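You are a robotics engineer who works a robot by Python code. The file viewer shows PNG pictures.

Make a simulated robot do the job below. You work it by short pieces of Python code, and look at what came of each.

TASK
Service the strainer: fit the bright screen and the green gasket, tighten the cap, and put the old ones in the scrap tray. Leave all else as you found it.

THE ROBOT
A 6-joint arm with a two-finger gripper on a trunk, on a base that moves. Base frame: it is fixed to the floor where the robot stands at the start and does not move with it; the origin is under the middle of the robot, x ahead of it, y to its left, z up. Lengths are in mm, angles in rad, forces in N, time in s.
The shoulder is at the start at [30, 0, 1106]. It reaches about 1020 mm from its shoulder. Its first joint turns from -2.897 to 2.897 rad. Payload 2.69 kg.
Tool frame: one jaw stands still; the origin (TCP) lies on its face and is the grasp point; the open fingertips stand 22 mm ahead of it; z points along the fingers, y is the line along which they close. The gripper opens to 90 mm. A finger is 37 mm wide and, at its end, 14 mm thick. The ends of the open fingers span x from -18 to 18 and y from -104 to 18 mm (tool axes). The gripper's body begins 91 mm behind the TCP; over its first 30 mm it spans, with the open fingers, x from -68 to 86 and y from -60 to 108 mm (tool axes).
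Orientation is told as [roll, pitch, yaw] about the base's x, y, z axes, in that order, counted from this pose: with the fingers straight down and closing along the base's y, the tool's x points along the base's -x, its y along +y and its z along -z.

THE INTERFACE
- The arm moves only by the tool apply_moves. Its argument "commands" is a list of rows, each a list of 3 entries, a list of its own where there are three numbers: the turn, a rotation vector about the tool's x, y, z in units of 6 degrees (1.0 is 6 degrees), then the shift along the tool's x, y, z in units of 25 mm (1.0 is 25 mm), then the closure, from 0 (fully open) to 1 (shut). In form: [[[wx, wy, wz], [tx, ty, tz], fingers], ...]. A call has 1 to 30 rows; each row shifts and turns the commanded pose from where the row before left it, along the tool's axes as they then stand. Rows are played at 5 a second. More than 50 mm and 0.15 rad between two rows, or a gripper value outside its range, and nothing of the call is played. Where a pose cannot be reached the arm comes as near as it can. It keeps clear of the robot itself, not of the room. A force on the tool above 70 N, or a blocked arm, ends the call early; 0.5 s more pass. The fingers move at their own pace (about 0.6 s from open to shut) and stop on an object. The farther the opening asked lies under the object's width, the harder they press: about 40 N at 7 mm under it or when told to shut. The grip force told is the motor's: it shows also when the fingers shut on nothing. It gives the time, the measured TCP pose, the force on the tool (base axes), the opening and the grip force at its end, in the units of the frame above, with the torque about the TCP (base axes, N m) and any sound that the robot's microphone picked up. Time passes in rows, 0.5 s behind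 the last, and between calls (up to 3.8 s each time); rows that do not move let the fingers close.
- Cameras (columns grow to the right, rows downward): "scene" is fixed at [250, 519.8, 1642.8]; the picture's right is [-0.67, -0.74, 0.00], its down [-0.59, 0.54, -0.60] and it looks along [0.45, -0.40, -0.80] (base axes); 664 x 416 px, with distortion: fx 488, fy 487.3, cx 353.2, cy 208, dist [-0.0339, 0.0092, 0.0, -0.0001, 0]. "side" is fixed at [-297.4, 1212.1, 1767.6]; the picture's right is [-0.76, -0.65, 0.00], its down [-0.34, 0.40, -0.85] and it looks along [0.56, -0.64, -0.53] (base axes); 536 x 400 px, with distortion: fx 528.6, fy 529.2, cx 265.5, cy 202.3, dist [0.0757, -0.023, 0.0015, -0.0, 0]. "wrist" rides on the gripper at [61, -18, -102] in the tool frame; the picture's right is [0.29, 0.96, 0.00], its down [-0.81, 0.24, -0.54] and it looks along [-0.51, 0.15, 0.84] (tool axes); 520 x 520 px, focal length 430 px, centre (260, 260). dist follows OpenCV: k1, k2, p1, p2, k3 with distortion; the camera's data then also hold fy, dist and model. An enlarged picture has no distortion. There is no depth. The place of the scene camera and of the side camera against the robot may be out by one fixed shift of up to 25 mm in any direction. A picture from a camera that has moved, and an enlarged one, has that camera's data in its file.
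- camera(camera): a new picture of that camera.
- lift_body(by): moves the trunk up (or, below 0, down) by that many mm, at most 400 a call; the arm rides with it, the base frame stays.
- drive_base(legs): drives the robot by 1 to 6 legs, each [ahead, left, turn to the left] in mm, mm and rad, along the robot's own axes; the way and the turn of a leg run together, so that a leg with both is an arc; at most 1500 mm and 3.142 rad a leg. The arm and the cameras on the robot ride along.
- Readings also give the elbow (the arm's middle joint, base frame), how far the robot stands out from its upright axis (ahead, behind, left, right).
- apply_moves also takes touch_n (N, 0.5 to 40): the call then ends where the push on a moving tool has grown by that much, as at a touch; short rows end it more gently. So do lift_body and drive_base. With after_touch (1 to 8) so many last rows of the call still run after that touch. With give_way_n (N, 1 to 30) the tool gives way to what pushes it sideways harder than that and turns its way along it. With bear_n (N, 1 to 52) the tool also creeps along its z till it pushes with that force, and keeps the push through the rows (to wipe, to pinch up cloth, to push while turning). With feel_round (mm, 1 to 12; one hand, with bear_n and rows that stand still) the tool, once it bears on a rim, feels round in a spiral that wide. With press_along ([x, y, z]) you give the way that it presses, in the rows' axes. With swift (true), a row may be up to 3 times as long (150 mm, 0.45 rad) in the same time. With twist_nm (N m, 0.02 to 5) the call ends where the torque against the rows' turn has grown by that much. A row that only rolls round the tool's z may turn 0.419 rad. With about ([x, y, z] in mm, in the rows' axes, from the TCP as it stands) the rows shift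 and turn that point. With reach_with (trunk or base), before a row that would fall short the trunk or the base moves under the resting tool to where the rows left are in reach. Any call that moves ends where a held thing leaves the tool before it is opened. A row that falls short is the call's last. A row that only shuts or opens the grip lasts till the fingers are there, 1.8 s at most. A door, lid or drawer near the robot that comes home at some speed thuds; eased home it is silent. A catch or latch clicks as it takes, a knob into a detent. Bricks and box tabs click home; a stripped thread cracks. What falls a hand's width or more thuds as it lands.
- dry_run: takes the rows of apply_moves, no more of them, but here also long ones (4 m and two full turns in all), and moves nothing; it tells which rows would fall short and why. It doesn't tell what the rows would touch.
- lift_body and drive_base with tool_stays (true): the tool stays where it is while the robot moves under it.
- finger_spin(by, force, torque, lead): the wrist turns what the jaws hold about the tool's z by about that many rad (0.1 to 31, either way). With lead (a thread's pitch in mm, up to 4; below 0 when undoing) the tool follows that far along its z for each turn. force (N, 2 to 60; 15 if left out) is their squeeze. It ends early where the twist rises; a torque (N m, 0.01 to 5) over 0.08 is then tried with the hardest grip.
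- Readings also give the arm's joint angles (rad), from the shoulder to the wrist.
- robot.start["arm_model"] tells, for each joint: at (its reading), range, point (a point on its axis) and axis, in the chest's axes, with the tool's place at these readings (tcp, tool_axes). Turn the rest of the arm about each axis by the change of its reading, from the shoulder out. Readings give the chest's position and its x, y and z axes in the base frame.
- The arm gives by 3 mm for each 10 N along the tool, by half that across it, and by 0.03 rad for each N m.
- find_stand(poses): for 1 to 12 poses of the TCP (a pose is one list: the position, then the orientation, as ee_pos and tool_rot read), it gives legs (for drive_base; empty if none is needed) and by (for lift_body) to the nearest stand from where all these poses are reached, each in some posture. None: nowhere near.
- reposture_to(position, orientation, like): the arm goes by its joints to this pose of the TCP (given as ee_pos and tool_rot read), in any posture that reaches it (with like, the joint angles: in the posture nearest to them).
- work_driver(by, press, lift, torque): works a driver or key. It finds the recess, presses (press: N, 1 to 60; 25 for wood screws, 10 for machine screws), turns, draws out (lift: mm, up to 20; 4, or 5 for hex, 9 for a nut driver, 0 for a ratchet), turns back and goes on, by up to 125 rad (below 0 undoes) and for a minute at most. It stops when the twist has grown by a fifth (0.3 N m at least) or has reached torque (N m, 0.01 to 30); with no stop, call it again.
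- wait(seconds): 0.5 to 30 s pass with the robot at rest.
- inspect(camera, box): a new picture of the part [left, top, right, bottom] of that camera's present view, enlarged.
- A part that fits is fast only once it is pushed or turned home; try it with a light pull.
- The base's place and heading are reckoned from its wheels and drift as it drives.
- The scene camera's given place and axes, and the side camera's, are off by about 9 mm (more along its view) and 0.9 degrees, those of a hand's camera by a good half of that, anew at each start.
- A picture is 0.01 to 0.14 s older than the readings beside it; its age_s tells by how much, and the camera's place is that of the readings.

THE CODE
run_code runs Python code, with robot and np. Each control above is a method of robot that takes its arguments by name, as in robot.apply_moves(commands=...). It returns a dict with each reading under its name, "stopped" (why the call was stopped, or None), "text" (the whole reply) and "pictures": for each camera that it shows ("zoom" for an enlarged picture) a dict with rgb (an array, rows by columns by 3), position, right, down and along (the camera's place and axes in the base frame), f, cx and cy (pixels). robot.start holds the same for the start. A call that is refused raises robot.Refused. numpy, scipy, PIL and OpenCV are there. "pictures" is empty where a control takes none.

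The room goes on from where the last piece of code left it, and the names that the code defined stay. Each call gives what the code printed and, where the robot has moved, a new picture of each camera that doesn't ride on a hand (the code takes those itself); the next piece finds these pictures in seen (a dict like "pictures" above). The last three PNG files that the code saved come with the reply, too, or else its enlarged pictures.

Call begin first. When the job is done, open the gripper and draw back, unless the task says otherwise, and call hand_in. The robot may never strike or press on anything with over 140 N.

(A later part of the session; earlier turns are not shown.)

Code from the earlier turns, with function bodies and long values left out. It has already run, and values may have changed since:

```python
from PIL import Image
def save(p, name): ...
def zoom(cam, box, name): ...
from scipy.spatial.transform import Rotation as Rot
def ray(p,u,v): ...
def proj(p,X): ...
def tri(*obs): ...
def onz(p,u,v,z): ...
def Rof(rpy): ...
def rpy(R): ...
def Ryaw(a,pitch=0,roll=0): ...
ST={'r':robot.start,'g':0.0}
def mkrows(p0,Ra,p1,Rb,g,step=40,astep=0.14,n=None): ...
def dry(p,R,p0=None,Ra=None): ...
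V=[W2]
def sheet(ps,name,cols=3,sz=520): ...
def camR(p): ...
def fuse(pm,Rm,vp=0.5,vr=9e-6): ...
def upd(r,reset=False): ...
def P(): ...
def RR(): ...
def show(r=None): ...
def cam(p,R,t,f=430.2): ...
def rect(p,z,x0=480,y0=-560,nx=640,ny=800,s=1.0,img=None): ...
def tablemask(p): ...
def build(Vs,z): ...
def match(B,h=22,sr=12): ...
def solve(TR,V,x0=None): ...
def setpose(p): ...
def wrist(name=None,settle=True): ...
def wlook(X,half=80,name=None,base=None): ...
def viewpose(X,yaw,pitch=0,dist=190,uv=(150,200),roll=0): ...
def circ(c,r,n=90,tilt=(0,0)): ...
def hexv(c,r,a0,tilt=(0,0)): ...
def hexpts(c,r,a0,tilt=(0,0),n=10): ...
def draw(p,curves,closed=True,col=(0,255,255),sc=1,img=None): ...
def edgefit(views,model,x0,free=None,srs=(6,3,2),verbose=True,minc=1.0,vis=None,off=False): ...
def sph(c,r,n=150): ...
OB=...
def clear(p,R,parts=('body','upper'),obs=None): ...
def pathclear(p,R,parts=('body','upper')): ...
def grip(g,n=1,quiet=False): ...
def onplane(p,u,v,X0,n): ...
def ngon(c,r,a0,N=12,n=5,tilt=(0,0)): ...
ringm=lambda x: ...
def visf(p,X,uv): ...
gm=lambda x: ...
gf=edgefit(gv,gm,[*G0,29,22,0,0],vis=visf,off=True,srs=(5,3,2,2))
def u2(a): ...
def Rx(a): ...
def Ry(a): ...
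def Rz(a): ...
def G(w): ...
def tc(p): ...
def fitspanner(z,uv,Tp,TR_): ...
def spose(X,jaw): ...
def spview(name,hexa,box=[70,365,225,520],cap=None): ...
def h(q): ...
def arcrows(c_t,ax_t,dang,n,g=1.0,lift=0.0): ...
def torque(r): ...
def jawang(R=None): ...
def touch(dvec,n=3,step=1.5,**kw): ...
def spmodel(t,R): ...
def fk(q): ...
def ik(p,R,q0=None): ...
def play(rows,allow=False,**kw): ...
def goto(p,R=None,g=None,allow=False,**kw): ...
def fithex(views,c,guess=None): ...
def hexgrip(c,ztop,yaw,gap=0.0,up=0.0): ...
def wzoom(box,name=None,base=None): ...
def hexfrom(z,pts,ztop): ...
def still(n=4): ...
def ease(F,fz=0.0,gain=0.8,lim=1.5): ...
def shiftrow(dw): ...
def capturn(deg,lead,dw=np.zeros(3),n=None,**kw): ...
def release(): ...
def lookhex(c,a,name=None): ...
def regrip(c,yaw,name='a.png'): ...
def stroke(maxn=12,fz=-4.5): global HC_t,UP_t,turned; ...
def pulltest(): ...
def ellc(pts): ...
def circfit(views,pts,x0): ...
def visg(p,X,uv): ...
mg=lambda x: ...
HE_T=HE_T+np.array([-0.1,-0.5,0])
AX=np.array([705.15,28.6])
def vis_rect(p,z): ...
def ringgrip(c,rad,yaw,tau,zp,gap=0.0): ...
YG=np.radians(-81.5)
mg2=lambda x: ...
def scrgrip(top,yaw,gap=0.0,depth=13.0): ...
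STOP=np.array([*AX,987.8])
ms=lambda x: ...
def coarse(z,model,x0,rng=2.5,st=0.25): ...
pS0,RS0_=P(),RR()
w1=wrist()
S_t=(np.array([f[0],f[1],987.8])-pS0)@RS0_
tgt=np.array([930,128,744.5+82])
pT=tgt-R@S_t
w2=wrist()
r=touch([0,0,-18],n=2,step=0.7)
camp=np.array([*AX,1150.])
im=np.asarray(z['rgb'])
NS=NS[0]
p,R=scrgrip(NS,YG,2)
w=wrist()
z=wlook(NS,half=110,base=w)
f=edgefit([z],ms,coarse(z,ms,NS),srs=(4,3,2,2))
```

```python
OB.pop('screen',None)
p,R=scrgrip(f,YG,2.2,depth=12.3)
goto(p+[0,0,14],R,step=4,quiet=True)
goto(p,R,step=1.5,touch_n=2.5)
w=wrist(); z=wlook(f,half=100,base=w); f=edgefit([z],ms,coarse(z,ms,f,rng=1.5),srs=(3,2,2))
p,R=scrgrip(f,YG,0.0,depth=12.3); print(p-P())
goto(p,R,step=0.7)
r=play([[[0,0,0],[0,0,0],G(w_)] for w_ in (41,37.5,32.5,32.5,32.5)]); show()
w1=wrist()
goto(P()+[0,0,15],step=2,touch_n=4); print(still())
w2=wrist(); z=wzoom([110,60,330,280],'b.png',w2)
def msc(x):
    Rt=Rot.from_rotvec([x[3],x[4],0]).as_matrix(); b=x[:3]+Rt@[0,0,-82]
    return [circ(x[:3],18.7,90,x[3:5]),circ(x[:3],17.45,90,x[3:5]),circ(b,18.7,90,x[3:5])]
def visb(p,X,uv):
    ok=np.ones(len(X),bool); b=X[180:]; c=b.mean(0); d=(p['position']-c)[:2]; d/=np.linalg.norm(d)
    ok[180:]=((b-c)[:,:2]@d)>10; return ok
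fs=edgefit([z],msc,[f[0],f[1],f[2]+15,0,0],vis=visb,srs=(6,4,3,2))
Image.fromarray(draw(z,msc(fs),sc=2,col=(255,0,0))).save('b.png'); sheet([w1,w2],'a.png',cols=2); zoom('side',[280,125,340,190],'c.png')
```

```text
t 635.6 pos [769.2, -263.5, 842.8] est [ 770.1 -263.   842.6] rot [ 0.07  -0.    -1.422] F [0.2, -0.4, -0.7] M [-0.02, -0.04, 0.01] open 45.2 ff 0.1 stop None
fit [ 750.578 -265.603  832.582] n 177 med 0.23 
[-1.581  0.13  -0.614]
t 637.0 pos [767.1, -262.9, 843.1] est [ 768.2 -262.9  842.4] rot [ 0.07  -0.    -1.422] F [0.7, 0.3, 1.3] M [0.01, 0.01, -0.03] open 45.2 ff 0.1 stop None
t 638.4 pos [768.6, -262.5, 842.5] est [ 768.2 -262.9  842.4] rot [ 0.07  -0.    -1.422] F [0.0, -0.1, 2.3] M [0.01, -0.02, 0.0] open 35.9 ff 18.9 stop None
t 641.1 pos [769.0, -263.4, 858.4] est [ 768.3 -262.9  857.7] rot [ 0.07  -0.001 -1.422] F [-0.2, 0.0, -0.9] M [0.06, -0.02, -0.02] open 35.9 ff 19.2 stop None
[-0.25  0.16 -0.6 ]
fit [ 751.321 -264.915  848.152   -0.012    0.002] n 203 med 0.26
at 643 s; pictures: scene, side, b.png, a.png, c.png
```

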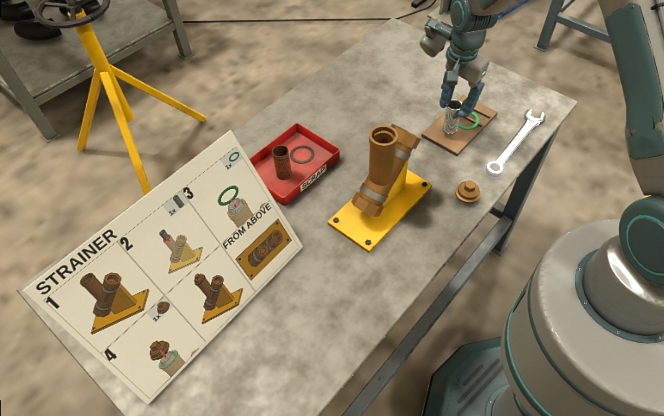

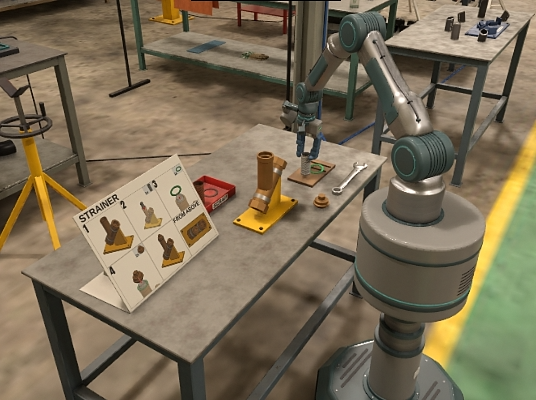

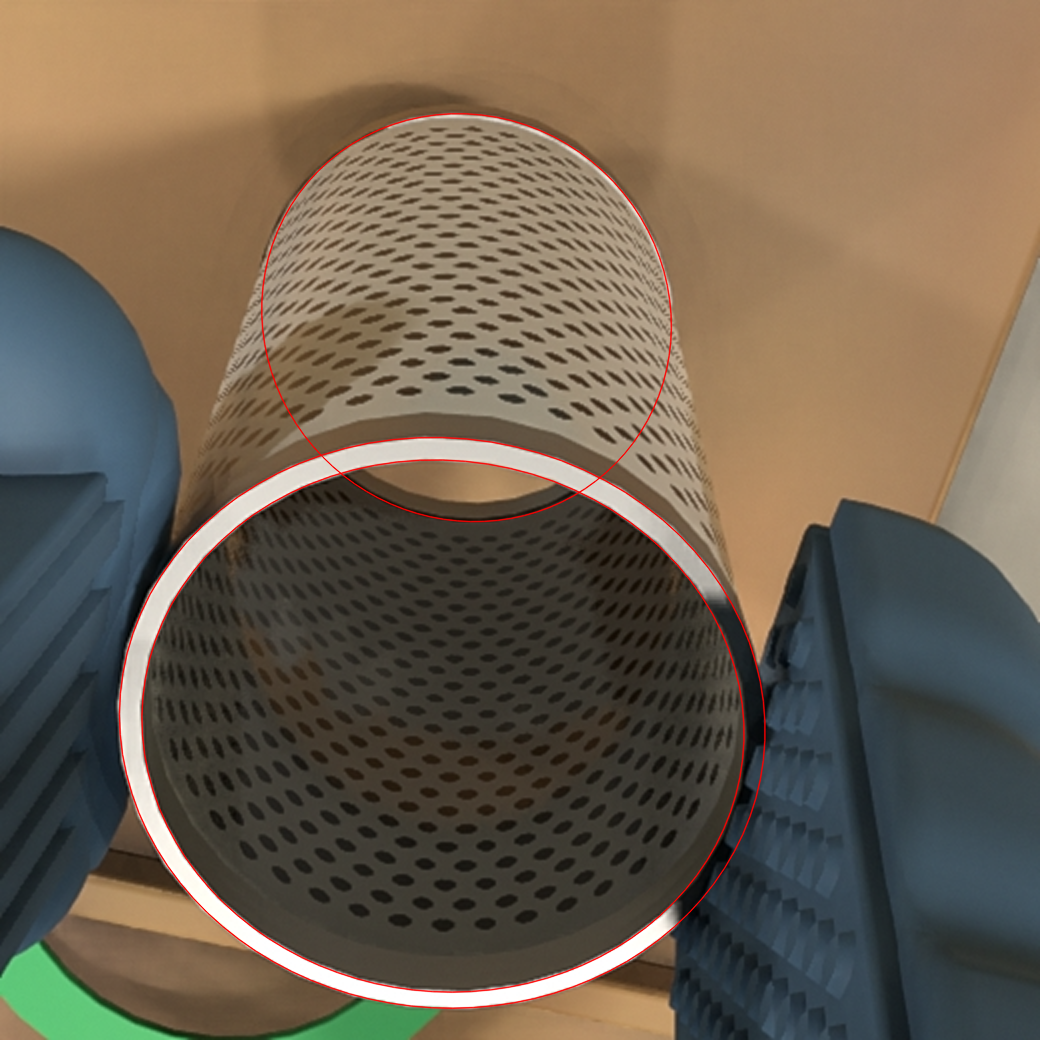

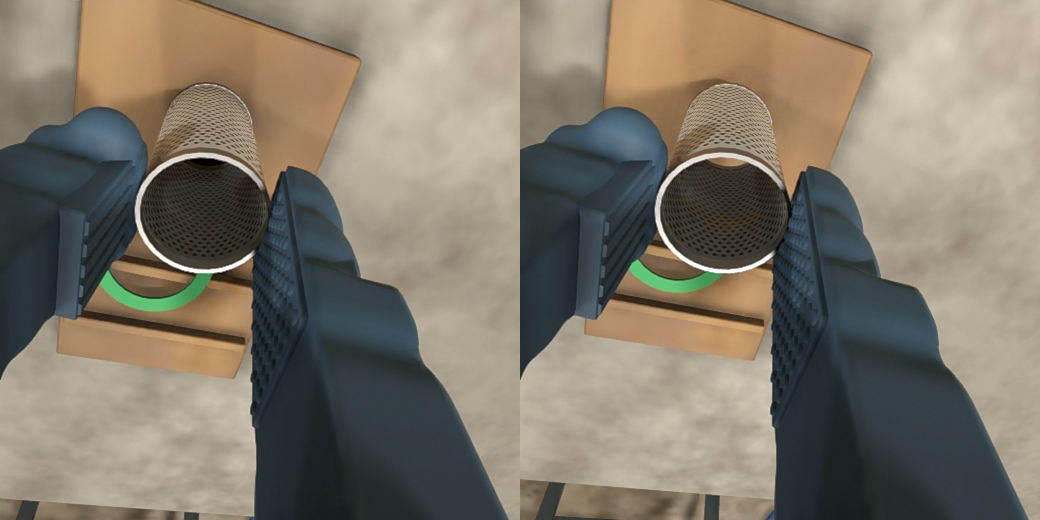

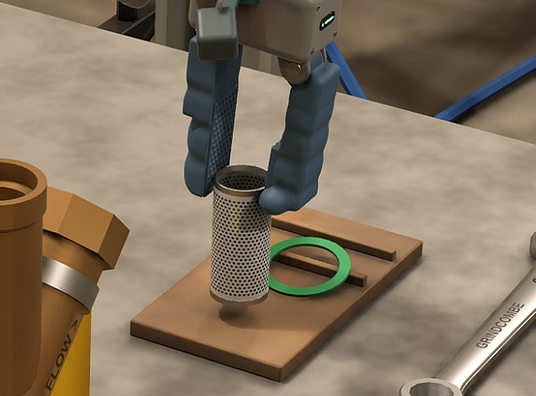

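```python
S_t=(fs[:3]-z['tcp'])@z['R']; A_t=z['R'].T@(Rot.from_rotvec([fs[3]*0.7,fs[4]*0.7,0]).as_matrix()@[0,0,1]); print(S_t,A_t)
R=RR(); R=Rot.from_rotvec(np.cross(R@A_t,[0,0,1])).as_matrix()@R
goto([P()[0]-10,P()[1],1110],R,step=25)
pI=np.array([*AX,974+8+82])-R@S_t
goto(pI+[0,0,35],R,step=25); goto(pI,R,step=6,touch_n=2.5)
w=wrist(); z=wzoom([120,30,300,210],'a.png',w)
def seatm(x): return [circ(x[:3],28.0),circ(x[:3],23.1)]
def vseat(p,X,uv):
    top=P()+RR()@S_t; ok=np.ones(len(X),bool); o=p['position']
    for zz_ in np.linspace(top[2]-82,top[2],12):
        Y=o+(X-o)*((zz_-o[2])/(X[:,2]-o[2]))[:,None]; ok&=np.linalg.norm(Y[:,:2]-top[:2],axis=1)>19.5
    return ok
fl=edgefit([z],seatm,[*AX,974],free=[0,1],vis=vseat,srs=(10,6,3,2))
top=P()+RR()@S_t; bot=top-82*(RR()@A_t)
fb=edgefit([z],lambda x:[circ(x[:3],18.7)],bot,free=[0,1],vis=lambda p,X,uv:((X-X.mean(0))[:,:2]@((p['position']-X.mean(0))[:2]/np.linalg.norm((p['position']-X.mean(0))[:2])))>10,srs=(4,3,2))
print(top,bot)
Image.fromarray(draw(z,seatm(fl)+[circ(fb,18.7)],sc=2,col=(255,0,0))).save('a.png'); zoom('side',[235,110,295,175],'c.png')
```

```text
[  0.656 -17.667   8.373] [ 0.006  0.072 -0.997]
t 645.1 pos [757.2, -263.3, 1111.6] est [ 757.5 -263.2 1111.1] rot [ 0.073  0.006 -1.422] F [-0.5, -0.7, -0.1] M [0.03, -0.05, 0.02] open 35.9 ff 18.5 stop None
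t 648.6 pos [723.2, 30.6, 1106.8] est [ 723.    30.6 1107.2] rot [ 0.072  0.006 -1.421] F [0.0, -0.1, -0.6] M [0.0, 0.01, -0.03] open 35.9 ff 18.6 stop None
t 650.3 pos [722.2, 30.3, 1072.9] est [ 722.1   30.4 1073.3] rot [ 0.072  0.006 -1.421] F [-0.5, -0.3, 0.7] M [0.0, 0.0, 0.0] open 35.9 ff 18.7 stop None
fit [705.189  28.177 974.   ] n 105 med 0.63 
fit [705.049  28.361 981.938] n 29 med 0.25 
[ 704.952   28.613 1063.938] [705.014  28.683 981.938]
at 651 s; pictures: scene, side, a.png, c.png
```

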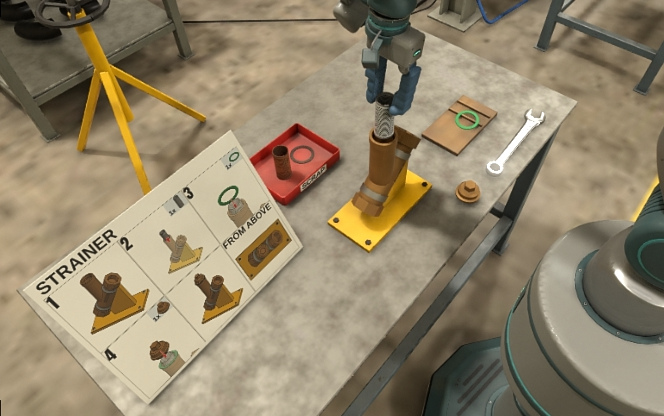

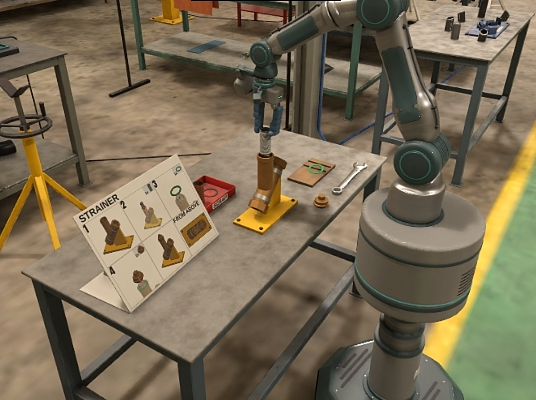

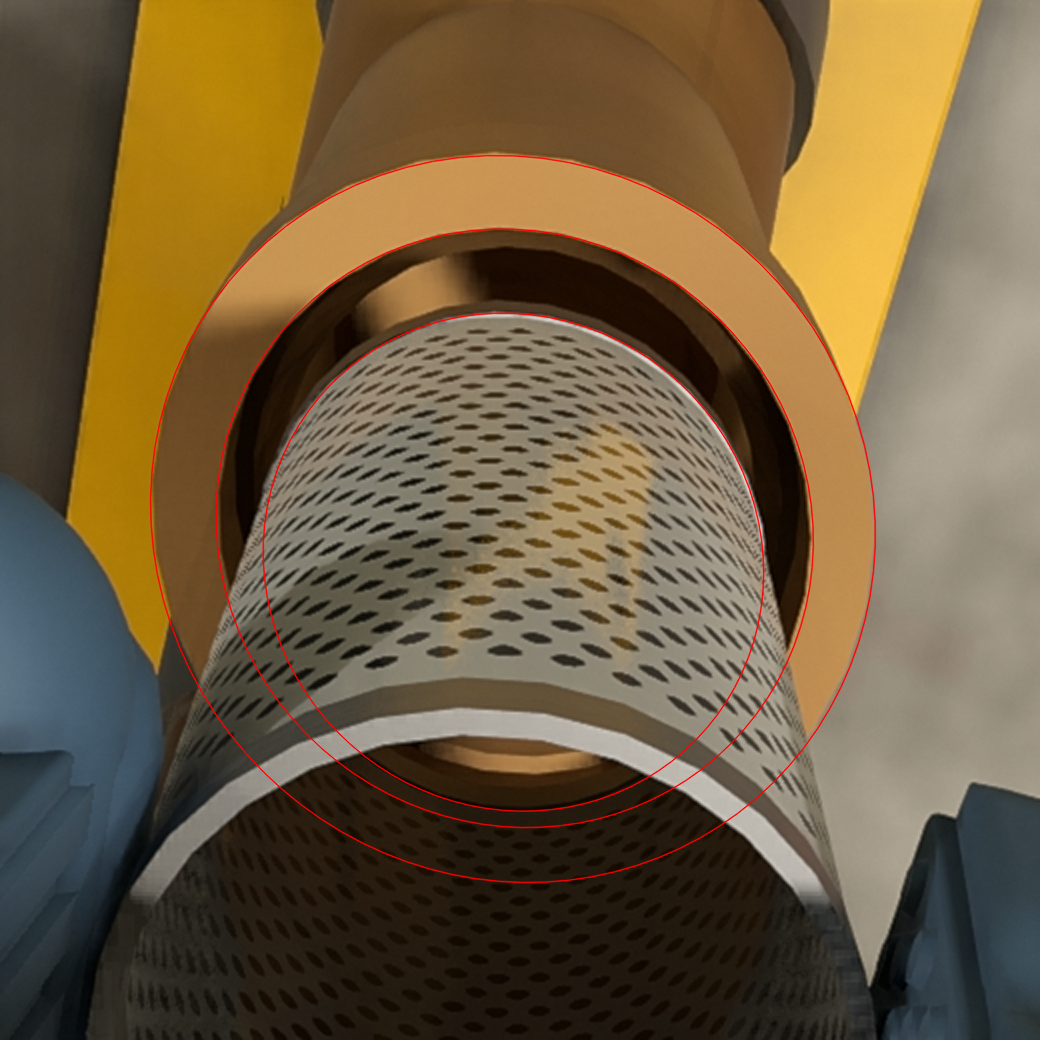

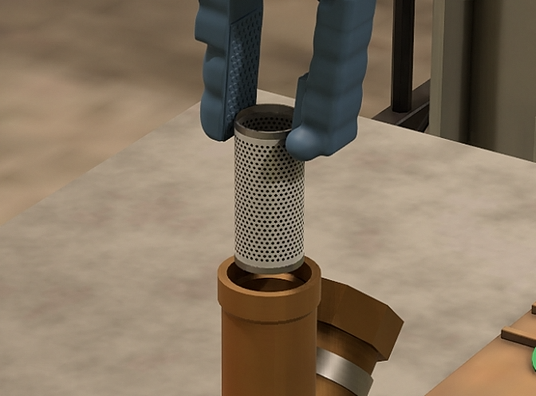

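```python
goto(P()+np.r_[(fl-fb)[:2],0])
r=touch([0,0,-35],n=2.5,step=1.3); print('top',P()+RR()@S_t)
if not r['stopped']:
    r=touch([0,0,-33],n=2.5,step=1.3); print('top',P()+RR()@S_t)
if not r['stopped']:
    r=touch([0,0,-12],n=2.5,step=0.5); print('top',P()+RR()@S_t)
print(still())
wrist('a.png'); zoom('side',[240,125,290,175],'c.png')
```

```text
t 651.1 pos [722.1, 30.3, 1073.2] est [ 722.    30.2 1073.6] rot [ 0.073  0.007 -1.423] F [0.2, 0.3, -0.4] M [0.02, 0.0, -0.01] open 35.9 ff 18.9 stop None
t 657.1 pos [722.4, 30.1, 1038.3] est [ 722.1   30.2 1038.5] rot [ 0.073  0.007 -1.423] F [0.0, -0.6, -1.1] M [0.02, -0.03, 0.0] open 35.9 ff 19.1 stop None
top [ 705.184   28.399 1028.871]
t 662.6 pos [721.6, 30.3, 1004.4] est [ 722.    30.2 1005.3] rot [ 0.073  0.007 -1.423] F [-0.4, -0.4, -0.7] M [-0.02, 0.01, -0.01] open 35.9 ff 19.3 stop None
top [705.067  28.423 995.618]
t 666.4 pos [723.0, 30.3, 997.7] est [723.   30.3 997.7] rot [ 0.073  0.006 -1.422] F [-0.8, 0.6, 1.6] M [0.01, 0.04, 0.01] open 35.9 ff 18.7 stop stopped in row 16: the force on the tool changed by as much as was asked; the commanded pose now lies on the row's line, as far along as the tool got
top [706.068  28.484 988.043]
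[-0.13 -0.17  0.91]
at 668 s; pictures: scene, side, a.png, c.png
```

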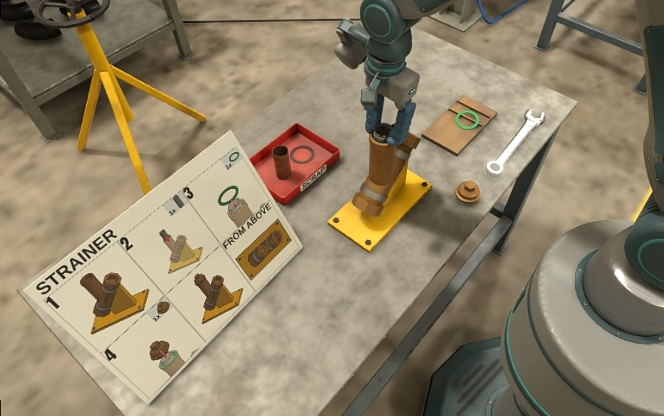

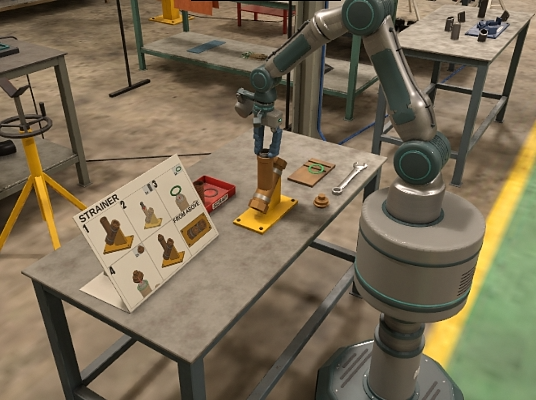

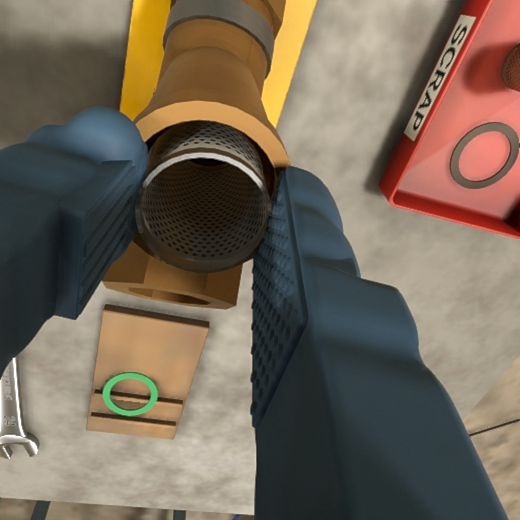

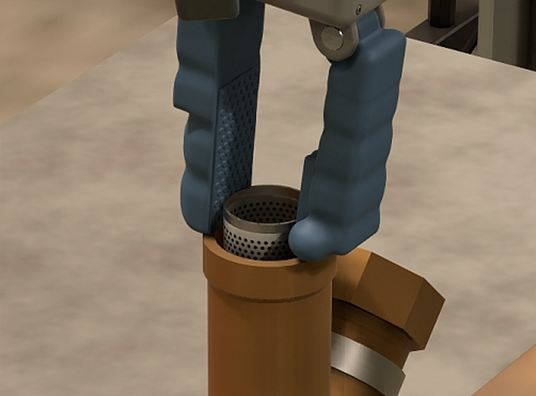

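```python
goto(P()+[0,0,0.4],quiet=True)
grip(G(45),2)
goto(P()+2.0*u2(YG+np.pi/2)+[0,0,0.5]); goto(P()+[0,0,22],step=4)
w=wrist(); z=wlook(STOP-[0,0,8],half=125,base=w)
f=edgefit([z],ms,coarse(z,ms,STOP),srs=(3,2,2))
s0=np.r_[f,18.7]
fl=edgefit([z],seatm,[f[0],f[1],f[2]-13.9],vis=visg,srs=(8,4,3,2)); print('screen-seat',f-fl)
im1=draw(z,ms(f)+seatm(fl),col=(255,0,0))
OB['leg']=np.vstack([circ([*AX,z_],30,24) for z_ in range(850,991,10)])
goto(P()+[0,0,40],step=20)
nrm=Rot.from_rotvec([gf[5],gf[6],0]).as_matrix()[:,2]; downdir=np.arctan2(nrm[1],nrm[0]); print(np.degrees(downdir))
YN=downdir-np.pi/2
goto([740,-290,1050],Ryaw(YN),g=G(67),step=30)
GN=[]
p,R=viewpose(gf[:3],YN+1.2,dist=200,uv=(150,190)); goto(p,R,step=30); GN.append(wlook(gf[:3],half=110))
p,R=viewpose(gf[:3],YN,dist=190,uv=(150,190)); goto(p,R,step=30); GN.append(wlook(gf[:3],half=110))
gn=edgefit(GN,gm,gf,off=True,srs=(8,5,3,2))
sheet([im1]+[draw(dict(p,cx=p['cx']+o[0],cy=p['cy']+o[1]),gm(gn),col=(255,0,0)) for p,o in zip(GN,ST['off'])],'a.png')
```

```text
t 669.0 pos [722.4, 29.9, 998.2] est [722.6  30.2 998.2] rot [ 0.073  0.007 -1.422] F [-0.5, 1.0, -0.3] M [-0.01, 0.0, 0.02] open 44.6 ff 0.1 stop None
t 669.6 pos [724.1, 30.2, 998.1] est [724.5  30.5 998.6] rot [ 0.073  0.007 -1.422] F [0.3, -0.7, 0.1] M [-0.03, 0.02, 0.0] open 44.8 ff 0.0 stop None
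t 671.2 pos [724.5, 29.1, 1019.6] est [ 724.5   30.2 1020.4] rot [ 0.073  0.006 -1.422] F [0.1, -0.5, 0.1] M [0.04, 0.0, 0.03] open 44.8 ff 0.2 stop None
fit [705.591  29.41  988.085] n 152 med 0.18 
fit [705.612  28.139 972.956] n 133 med 0.45 
screen-seat [-0.022  1.271 15.129]
t 672.6 pos [724.7, 30.7, 1061.4] est [ 724.4   30.3 1060.7] rot [ 0.072  0.007 -1.422] F [0.0, 0.7, -0.7] M [0.03, 0.04, 0.01] open 44.8 ff 0.0 stop None
98.26716677045381
t 676.4 pos [740.8, -290.2, 1051.4] est [ 740.7 -290.2 1051.2] rot [-0.001  0.001  0.142] F [-0.4, -0.2, -0.5] M [0.03, -0.02, -0.08] open 66.9 ff 0.0 stop None
t 678.7 pos [699.5, -351.6, 839.5] est [ 699.8 -352.1  839.5] rot [-0.003 -0.001  1.345] F [-0.5, -0.4, -0.2] M [0.05, -0.01, 0.0] open 66.9 ff 0.0 stop None
t 681.4 pos [716.7, -295.0, 829.4] est [ 716.8 -295.5  829.9] rot [0.    0.003 0.142] F [0.1, 0.0, 0.3] M [-0.01, 0.03, 0.01] open 66.9 ff 0.1 stop None
fit [ 749.84  -332.983  758.13    30.454   23.19    -0.191   -0.029] n 244 med 0.16 ('off', array([ 4.5,  0.7, -0.5, -0. ]))
at 682 s; pictures: scene, side, a.png
```

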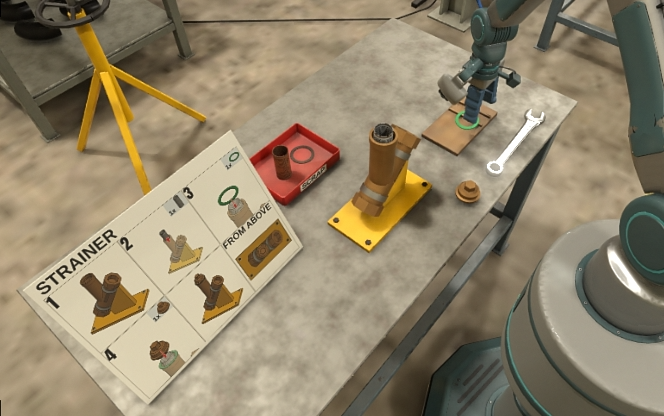

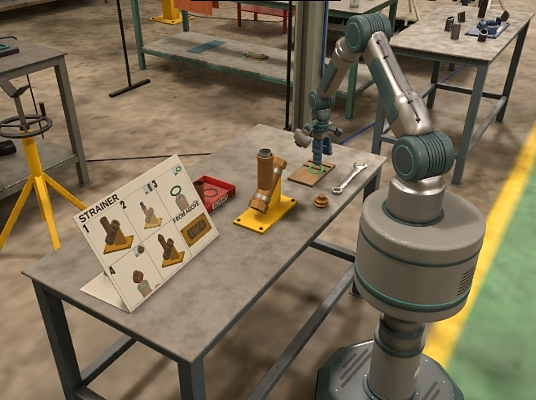

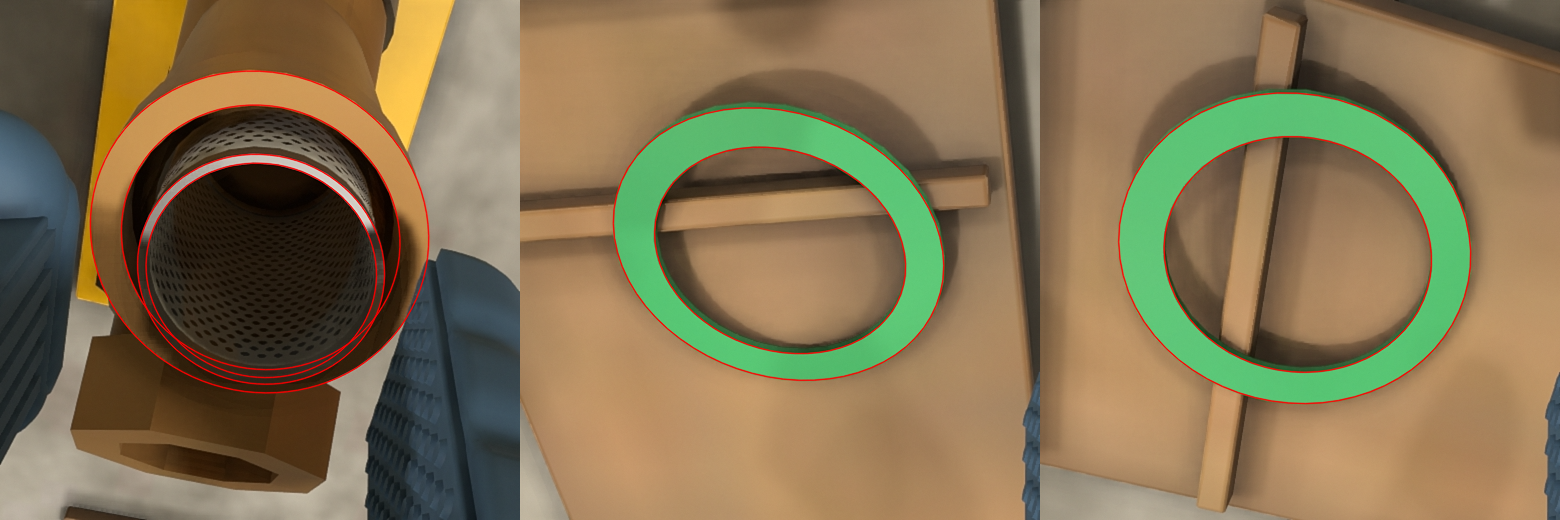

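```python
for uv in [(152,122),(156,238)]: print((onz(V[9],uv[0]-40,uv[1],758.6)-gn[:3])@u2(downdir))
R=Ryaw(YN)@Rx(np.radians(0.3))
def gpose(g,gap,h_): return np.array([g[0],g[1],750.6+h_])+(29.75+gap)*u2(downdir)-R@[0,0,22]
goto(gpose(gn,1.5,22),R,g=G(65),step=15)
w=wrist(); z=wlook(gn[:3],half=125,base=w)
g1=edgefit([z],gm,np.r_[gn[:3],30.33,23.05,gn[5:]],free=[0,1,2],srs=(8,5,3,2))
Image.fromarray(draw(z,gm(g1),col=(255,0,0))).save('b.png')
goto(gpose(g1,1.4,6),R,step=2,touch_n=2.5)
r=touch([0,0,-9],n=2.5,step=0.5); print('tip',P()+RR()@[0,0,22],still())
w=wrist('a.png'); zoom('scene',[440,90,500,140],'c.png')
```

```text
-47.94276395402481
-48.46460751225885
t 683.2 pos [745.2, -302.2, 793.3] est [ 745.3 -302.   794.2] rot [-0.005 -0.     0.145] F [0.0, -1.0, -0.5] M [0.02, 0.01, 0.03] open 65.3 ff 0.0 stop None
fit [ 749.213 -333.181  759.094   30.33    23.05    -0.191   -0.029] n 116 med 0.28 
t 685.7 pos [742.9, -302.7, 779.1] est [ 744.3 -302.3  778.7] rot [-0.005 -0.     0.144] F [1.4, 0.2, -0.3] M [0.0, -0.02, 0.01] open 65.3 ff 0.1 stop None
t 688.4 pos [745.0, -302.1, 773.9] est [ 745.  -302.1  773.9] rot [-0.006 -0.001  0.145] F [0.0, 1.8, 2.6] M [0.05, -0.01, -0.02] open 65.3 ff 0.1 stop stopped in row 11: the force on the tool changed by as much as was asked; the commanded pose now lies on the row's line, as far along as the tool got
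tip [ 745.038 -302.229  751.88 ] [-0.06  0.87  2.02]
at 690 s; pictures: scene, side, b.png, a.png, c.png
```

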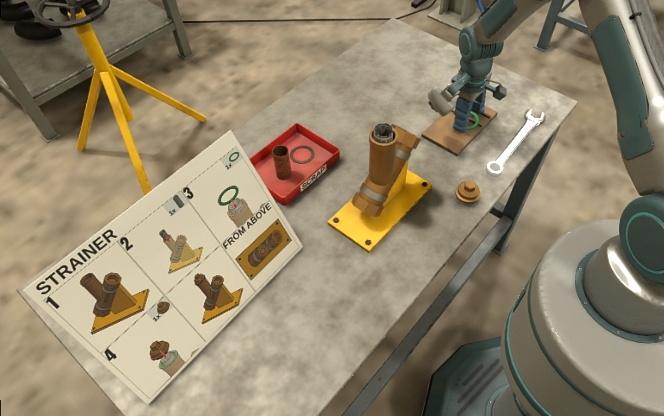

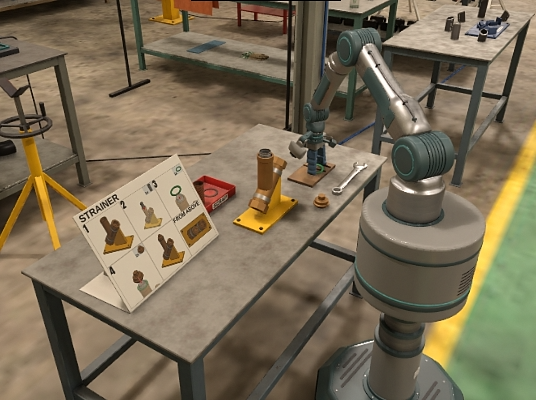

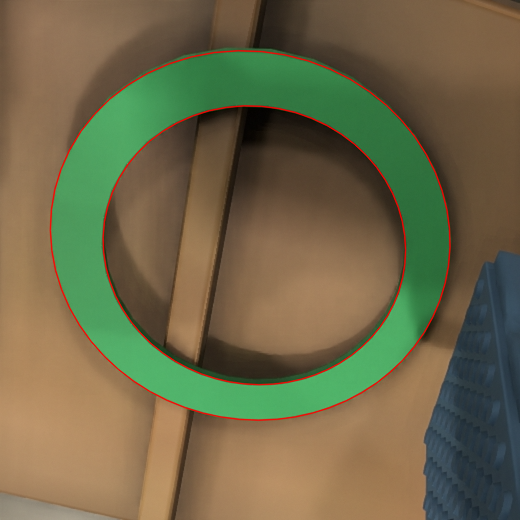

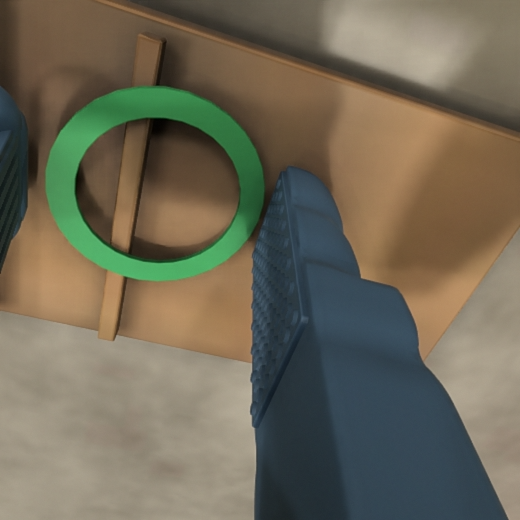

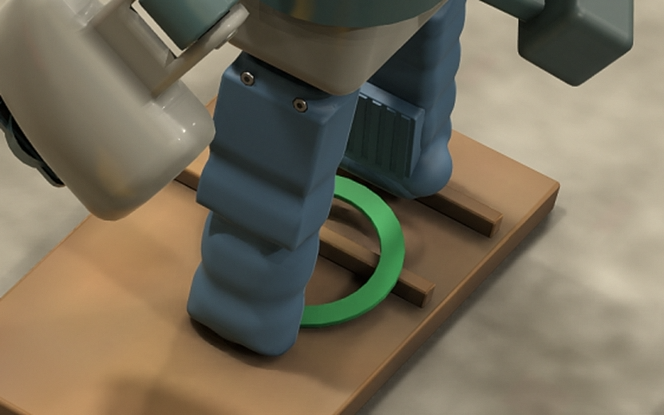

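```python
r=play([[[0,0,0],[0,0,0],G(w_)] for w_ in (62,62,58.8,58.8,55.3,55.3,55.3)]); show()
w1=wrist()
goto(P()+[0,0,4],step=0.5); 
w2=wrist(); sheet([w1,w2],'a.png',cols=2); zoom('scene',[440,90,500,140],'c.png')
```

```text
t 691.4 pos [745.3, -302.5, 773.9] est [ 745.3 -302.8  774.2] rot [-0.005 -0.002  0.143] F [-0.2, 0.7, 1.3] M [0.01, 0.01, -0.01] open 57.2 ff 11.2 stop None
t 693.8 pos [742.7, -303.4, 777.7] est [ 744.6 -303.   778.2] rot [-0.004 -0.001  0.144] F [1.0, -0.7, 0.0] M [0.01, 0.02, -0.03] open 57.2 ff 10.4 stop None
at 694 s; pictures: scene, side, a.png, c.png
```

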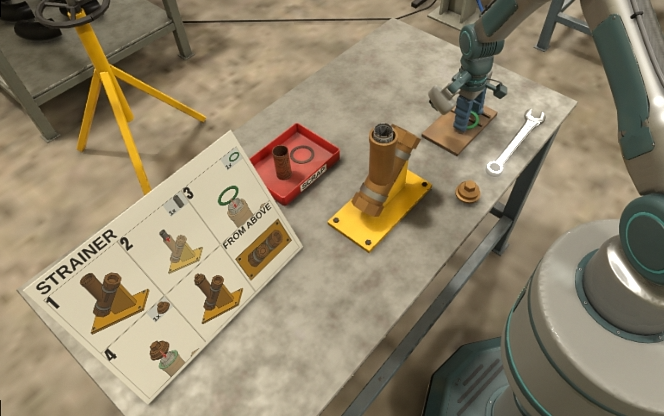

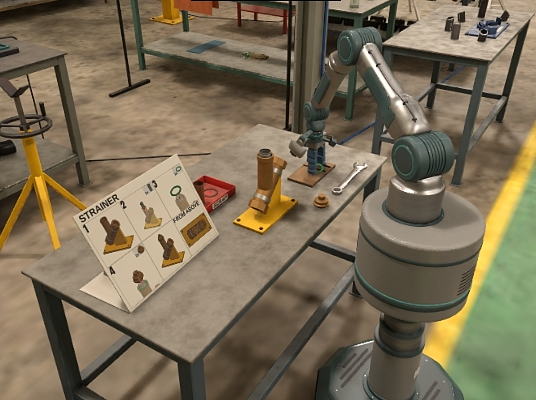

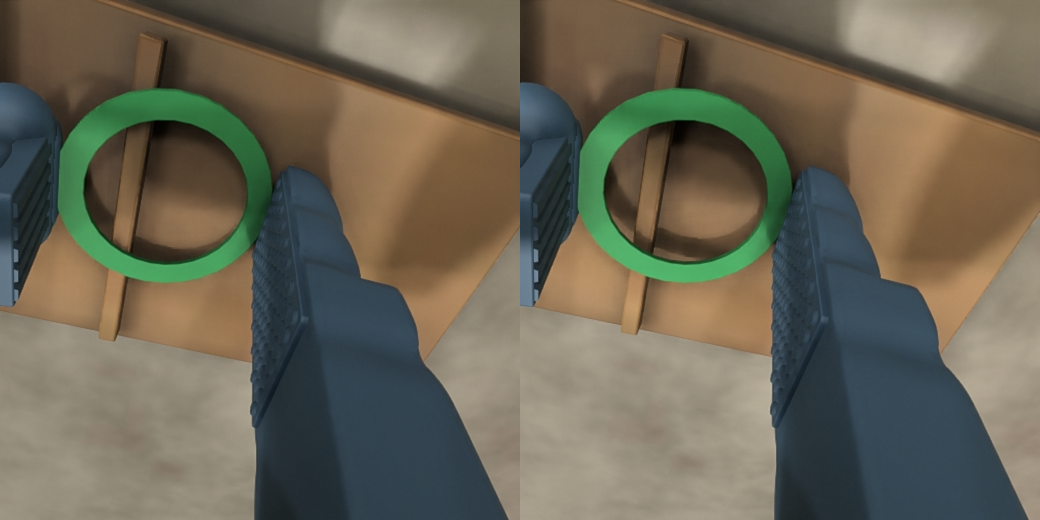

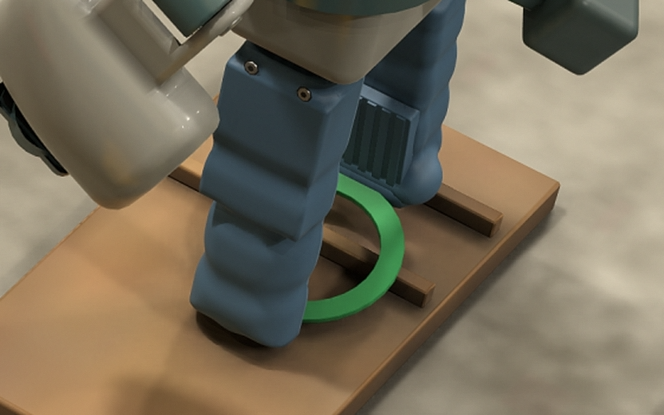

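```python
def gasket_inhand(c0,n0,name=None):
    w=wrist(); z=wzoom([45,65,285,305],None,w)
    c=P()+RR()@c0; n=RR()@n0
    g=edgefit([z],gm,[*c,30.33,23.05,-n[1],n[0]],free=[0,1,2,5,6],srs=(7,4,3,2),verbose=False)
    if name: Image.fromarray(draw(z,gm(g),col=(255,0,0))).save(name)
    n=Rot.from_rotvec([g[5],g[6],0]).as_matrix()[:,2]
    return (g[:3]-P())@RR(), n@RR()
c0=np.array([0,-29.2,14.0]); n0=nrm@RR()
c0,n0=gasket_inhand(c0,n0); print(c0,n0)
goto(P()+[0,0,18],step=3)
upd(robot.wait(seconds=5))
c0,n0=gasket_inhand(c0,n0,'a.png'); print(c0,n0)
R=RR(); c=P()+R@c0; rv=np.cross(R@n0,[0,0,1]); R=Rot.from_rotvec(rv/np.linalg.norm(rv)*np.arcsin(np.linalg.norm(rv))).as_matrix()@R
goto(c+[0,0,25]-R@c0,R,step=4,astep=0.03)
c0,n0=gasket_inhand(c0,n0,'b.png'); print(c0,n0,RR()@n0); show()
```

```text
[ -0.373 -28.668  15.703] [-0.001  0.183 -0.983]
t 696.3 pos [743.7, -304.3, 795.3] est [ 744.3 -303.2  796.2] rot [-0.003 -0.001  0.144] F [-0.2, 0.0, -0.2] M [-0.01, 0.03, -0.01] open 57.2 ff 10.7 stop None
[ -0.354 -28.662  15.712] [-0.     0.183 -0.983]
t 703.7 pos [744.6, -305.1, 826.2] est [ 744.8 -306.4  826.1] rot [ 0.184 -0.001  0.144] F [-0.7, 0.6, -0.2] M [-0.01, -0.02, 0.01] open 57.2 ff 11.0 stop None
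[ -0.354 -28.64   15.752] [ 0.001  0.183 -0.983] [-0.003  0.002  1.   ]
t 704.2 pos [744.6, -305.0, 826.0] est [ 744.7 -306.2  826.3] rot [ 0.182 -0.002  0.144] F [0.4, 0.1, 0.2] M [0.0, 0.01, -0.02] open 57.2 ff 10.4 stop None
at 704 s; pictures: scene, side, a.png, b.png
```

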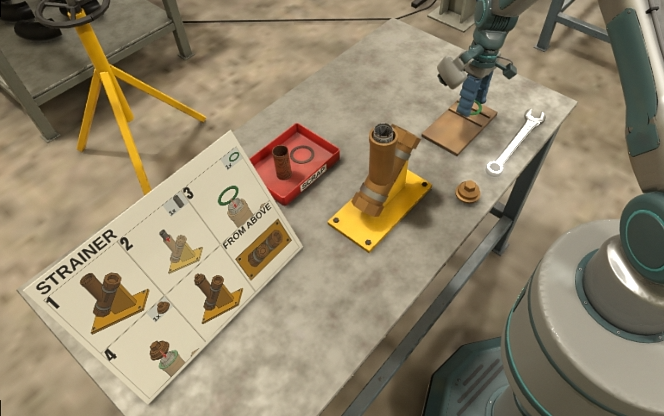

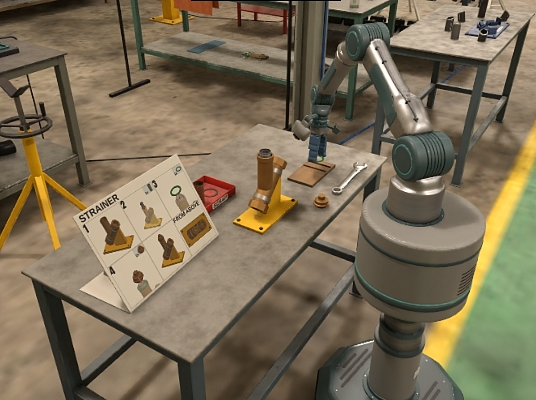

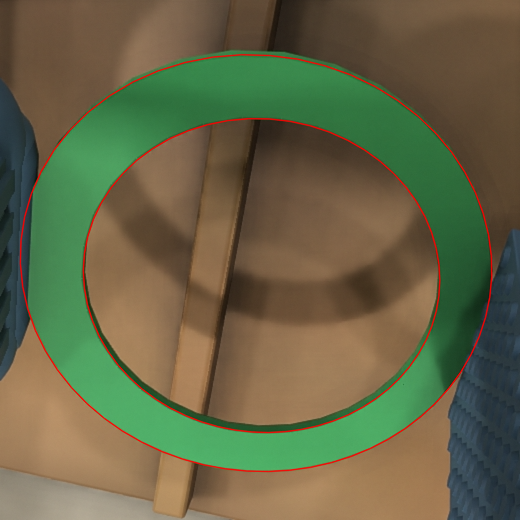

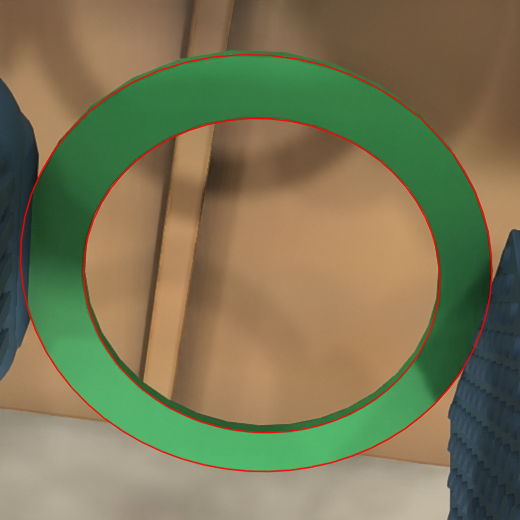

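```python
R=RR(); R=Rot.from_rotvec(np.cross(R@n0,[0,0,1])).as_matrix()@R
goto([735,-300,1050],R,step=20)
goto(np.array([*AX,1025])-R@c0,R,step=20)
goto(np.array([*AX,996])-R@c0,R,step=5)
w=wrist(); z=wzoom([45,45,305,305],None,w)
f=edgefit([z],ms,coarse(z,ms,[*AX,988.0]),free=[0,1],srs=(3,2,2)); s0=np.r_[f,18.7]
gc=P()+RR()@c0; print(gc)
Image.fromarray(draw(z,ms(f)+seatm([*AX,973.9]),sc=2,col=(255,0,0))).save('a.png')
```

```text
t 707.0 pos [734.8, -299.6, 1051.4] est [ 734.9 -299.7 1050.9] rot [0.183 0.001 0.144] F [0.1, -0.4, 0.4] M [0.01, -0.02, 0.01] open 57.2 ff 10.8 stop None
t 711.7 pos [701.8, 52.6, 1044.2] est [ 701.7   52.8 1044.5] rot [ 0.186 -0.001  0.144] F [0.5, 0.3, 0.7] M [0.01, -0.02, -0.03] open 57.2 ff 10.6 stop None
t 713.2 pos [701.5, 54.2, 1016.6] est [ 701.3   53.9 1016.7] rot [0.184 0.001 0.144] F [-0.7, 0.5, 0.6] M [-0.03, -0.03, -0.01] open 57.2 ff 10.5 stop None
fit [706.171  29.668 988.   ] n 172 med 0.37 
[705.71   28.798 995.792]
at 714 s; pictures: scene, side, a.png
```

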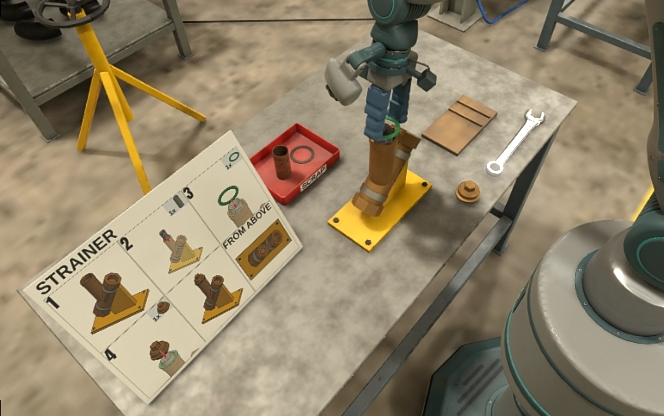

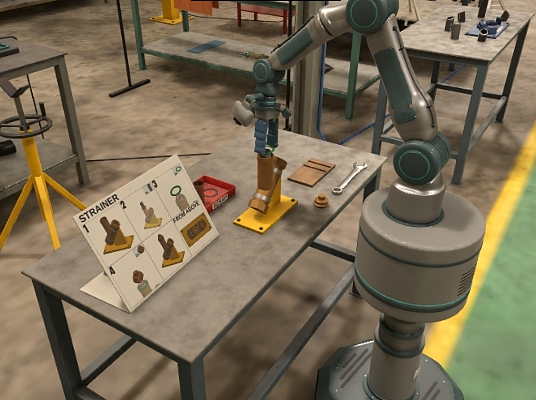

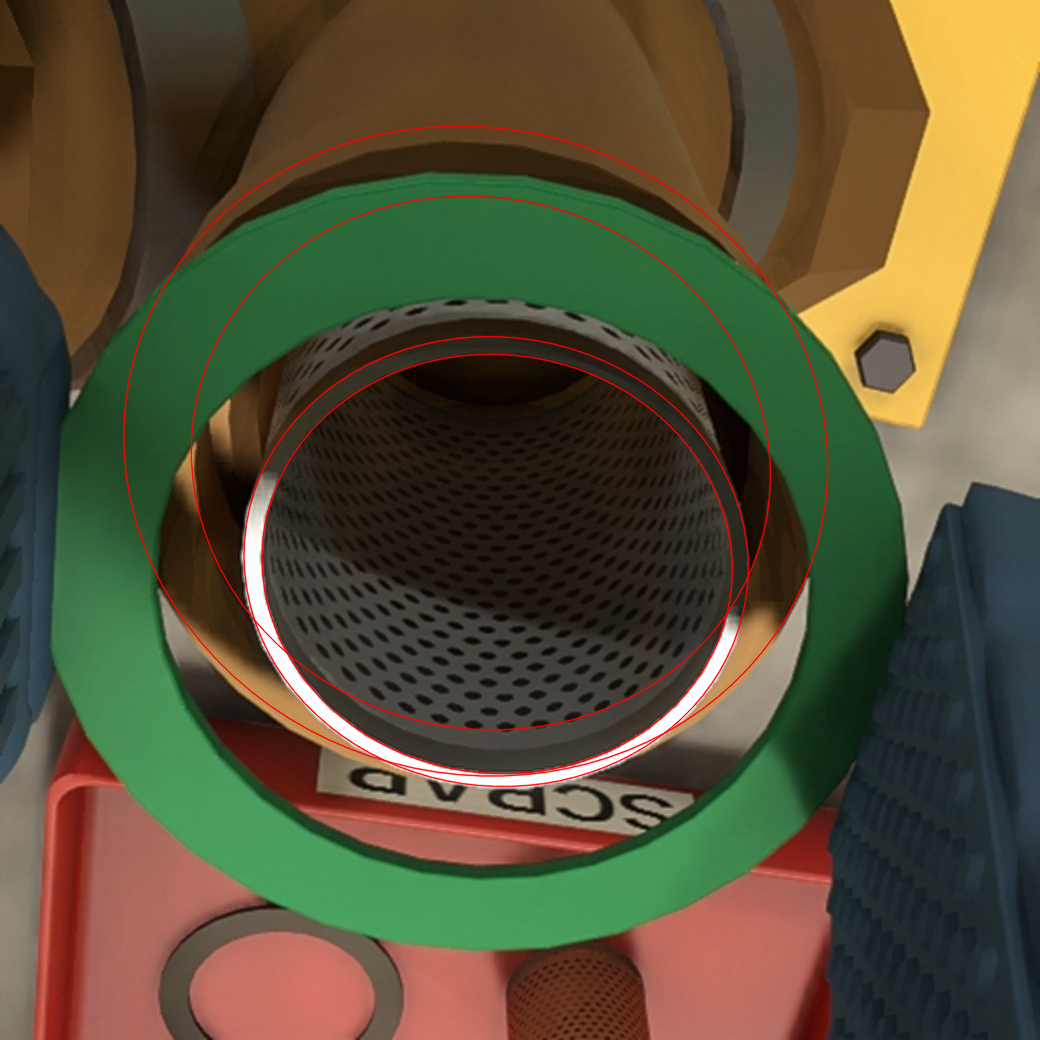

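```python
tg=np.r_[f[:2]-[0,0.8]+0.5*u2(downdir)[:2],980.0]
goto(P()+np.r_[(tg-gc)[:2],0],quiet=True)
goto(P()+[0,0,tg[2]-gc[2]],step=1.2,touch_n=2)
w=wrist(); z=wzoom([45,55,295,305],None,w)
f2=edgefit([z],ms,coarse(z,ms,f),srs=(3,2,2)); gc=P()+RR()@c0; print(gc,f2-gc)
im=draw(z,ms(f2)+seatm([f2[0],f2[1]-0.8,f2[2]-13.9]),sc=2,col=(255,0,0))
Image.fromarray((255*(im/255.)**0.7).astype(np.uint8)).save('a.png'); zoom('side',[243,130,288,175],'c.png'); zoom('scene',[360,110,410,155],'b.png')
```

```text
t 717.2 pos [700.9, 53.9, 1000.6] est [ 701.8   54.2 1000.7] rot [ 0.186 -0.001  0.143] F [-1.0, -0.3, -0.7] M [0.01, -0.01, -0.02] open 57.2 ff 11.5 stop None
fit [706.453  29.56  988.333] n 169 med 0.24 
[705.613  29.322 979.874] [0.841 0.238 8.46 ]
at 718 s; pictures: scene, side, a.png, c.png, b.png
```

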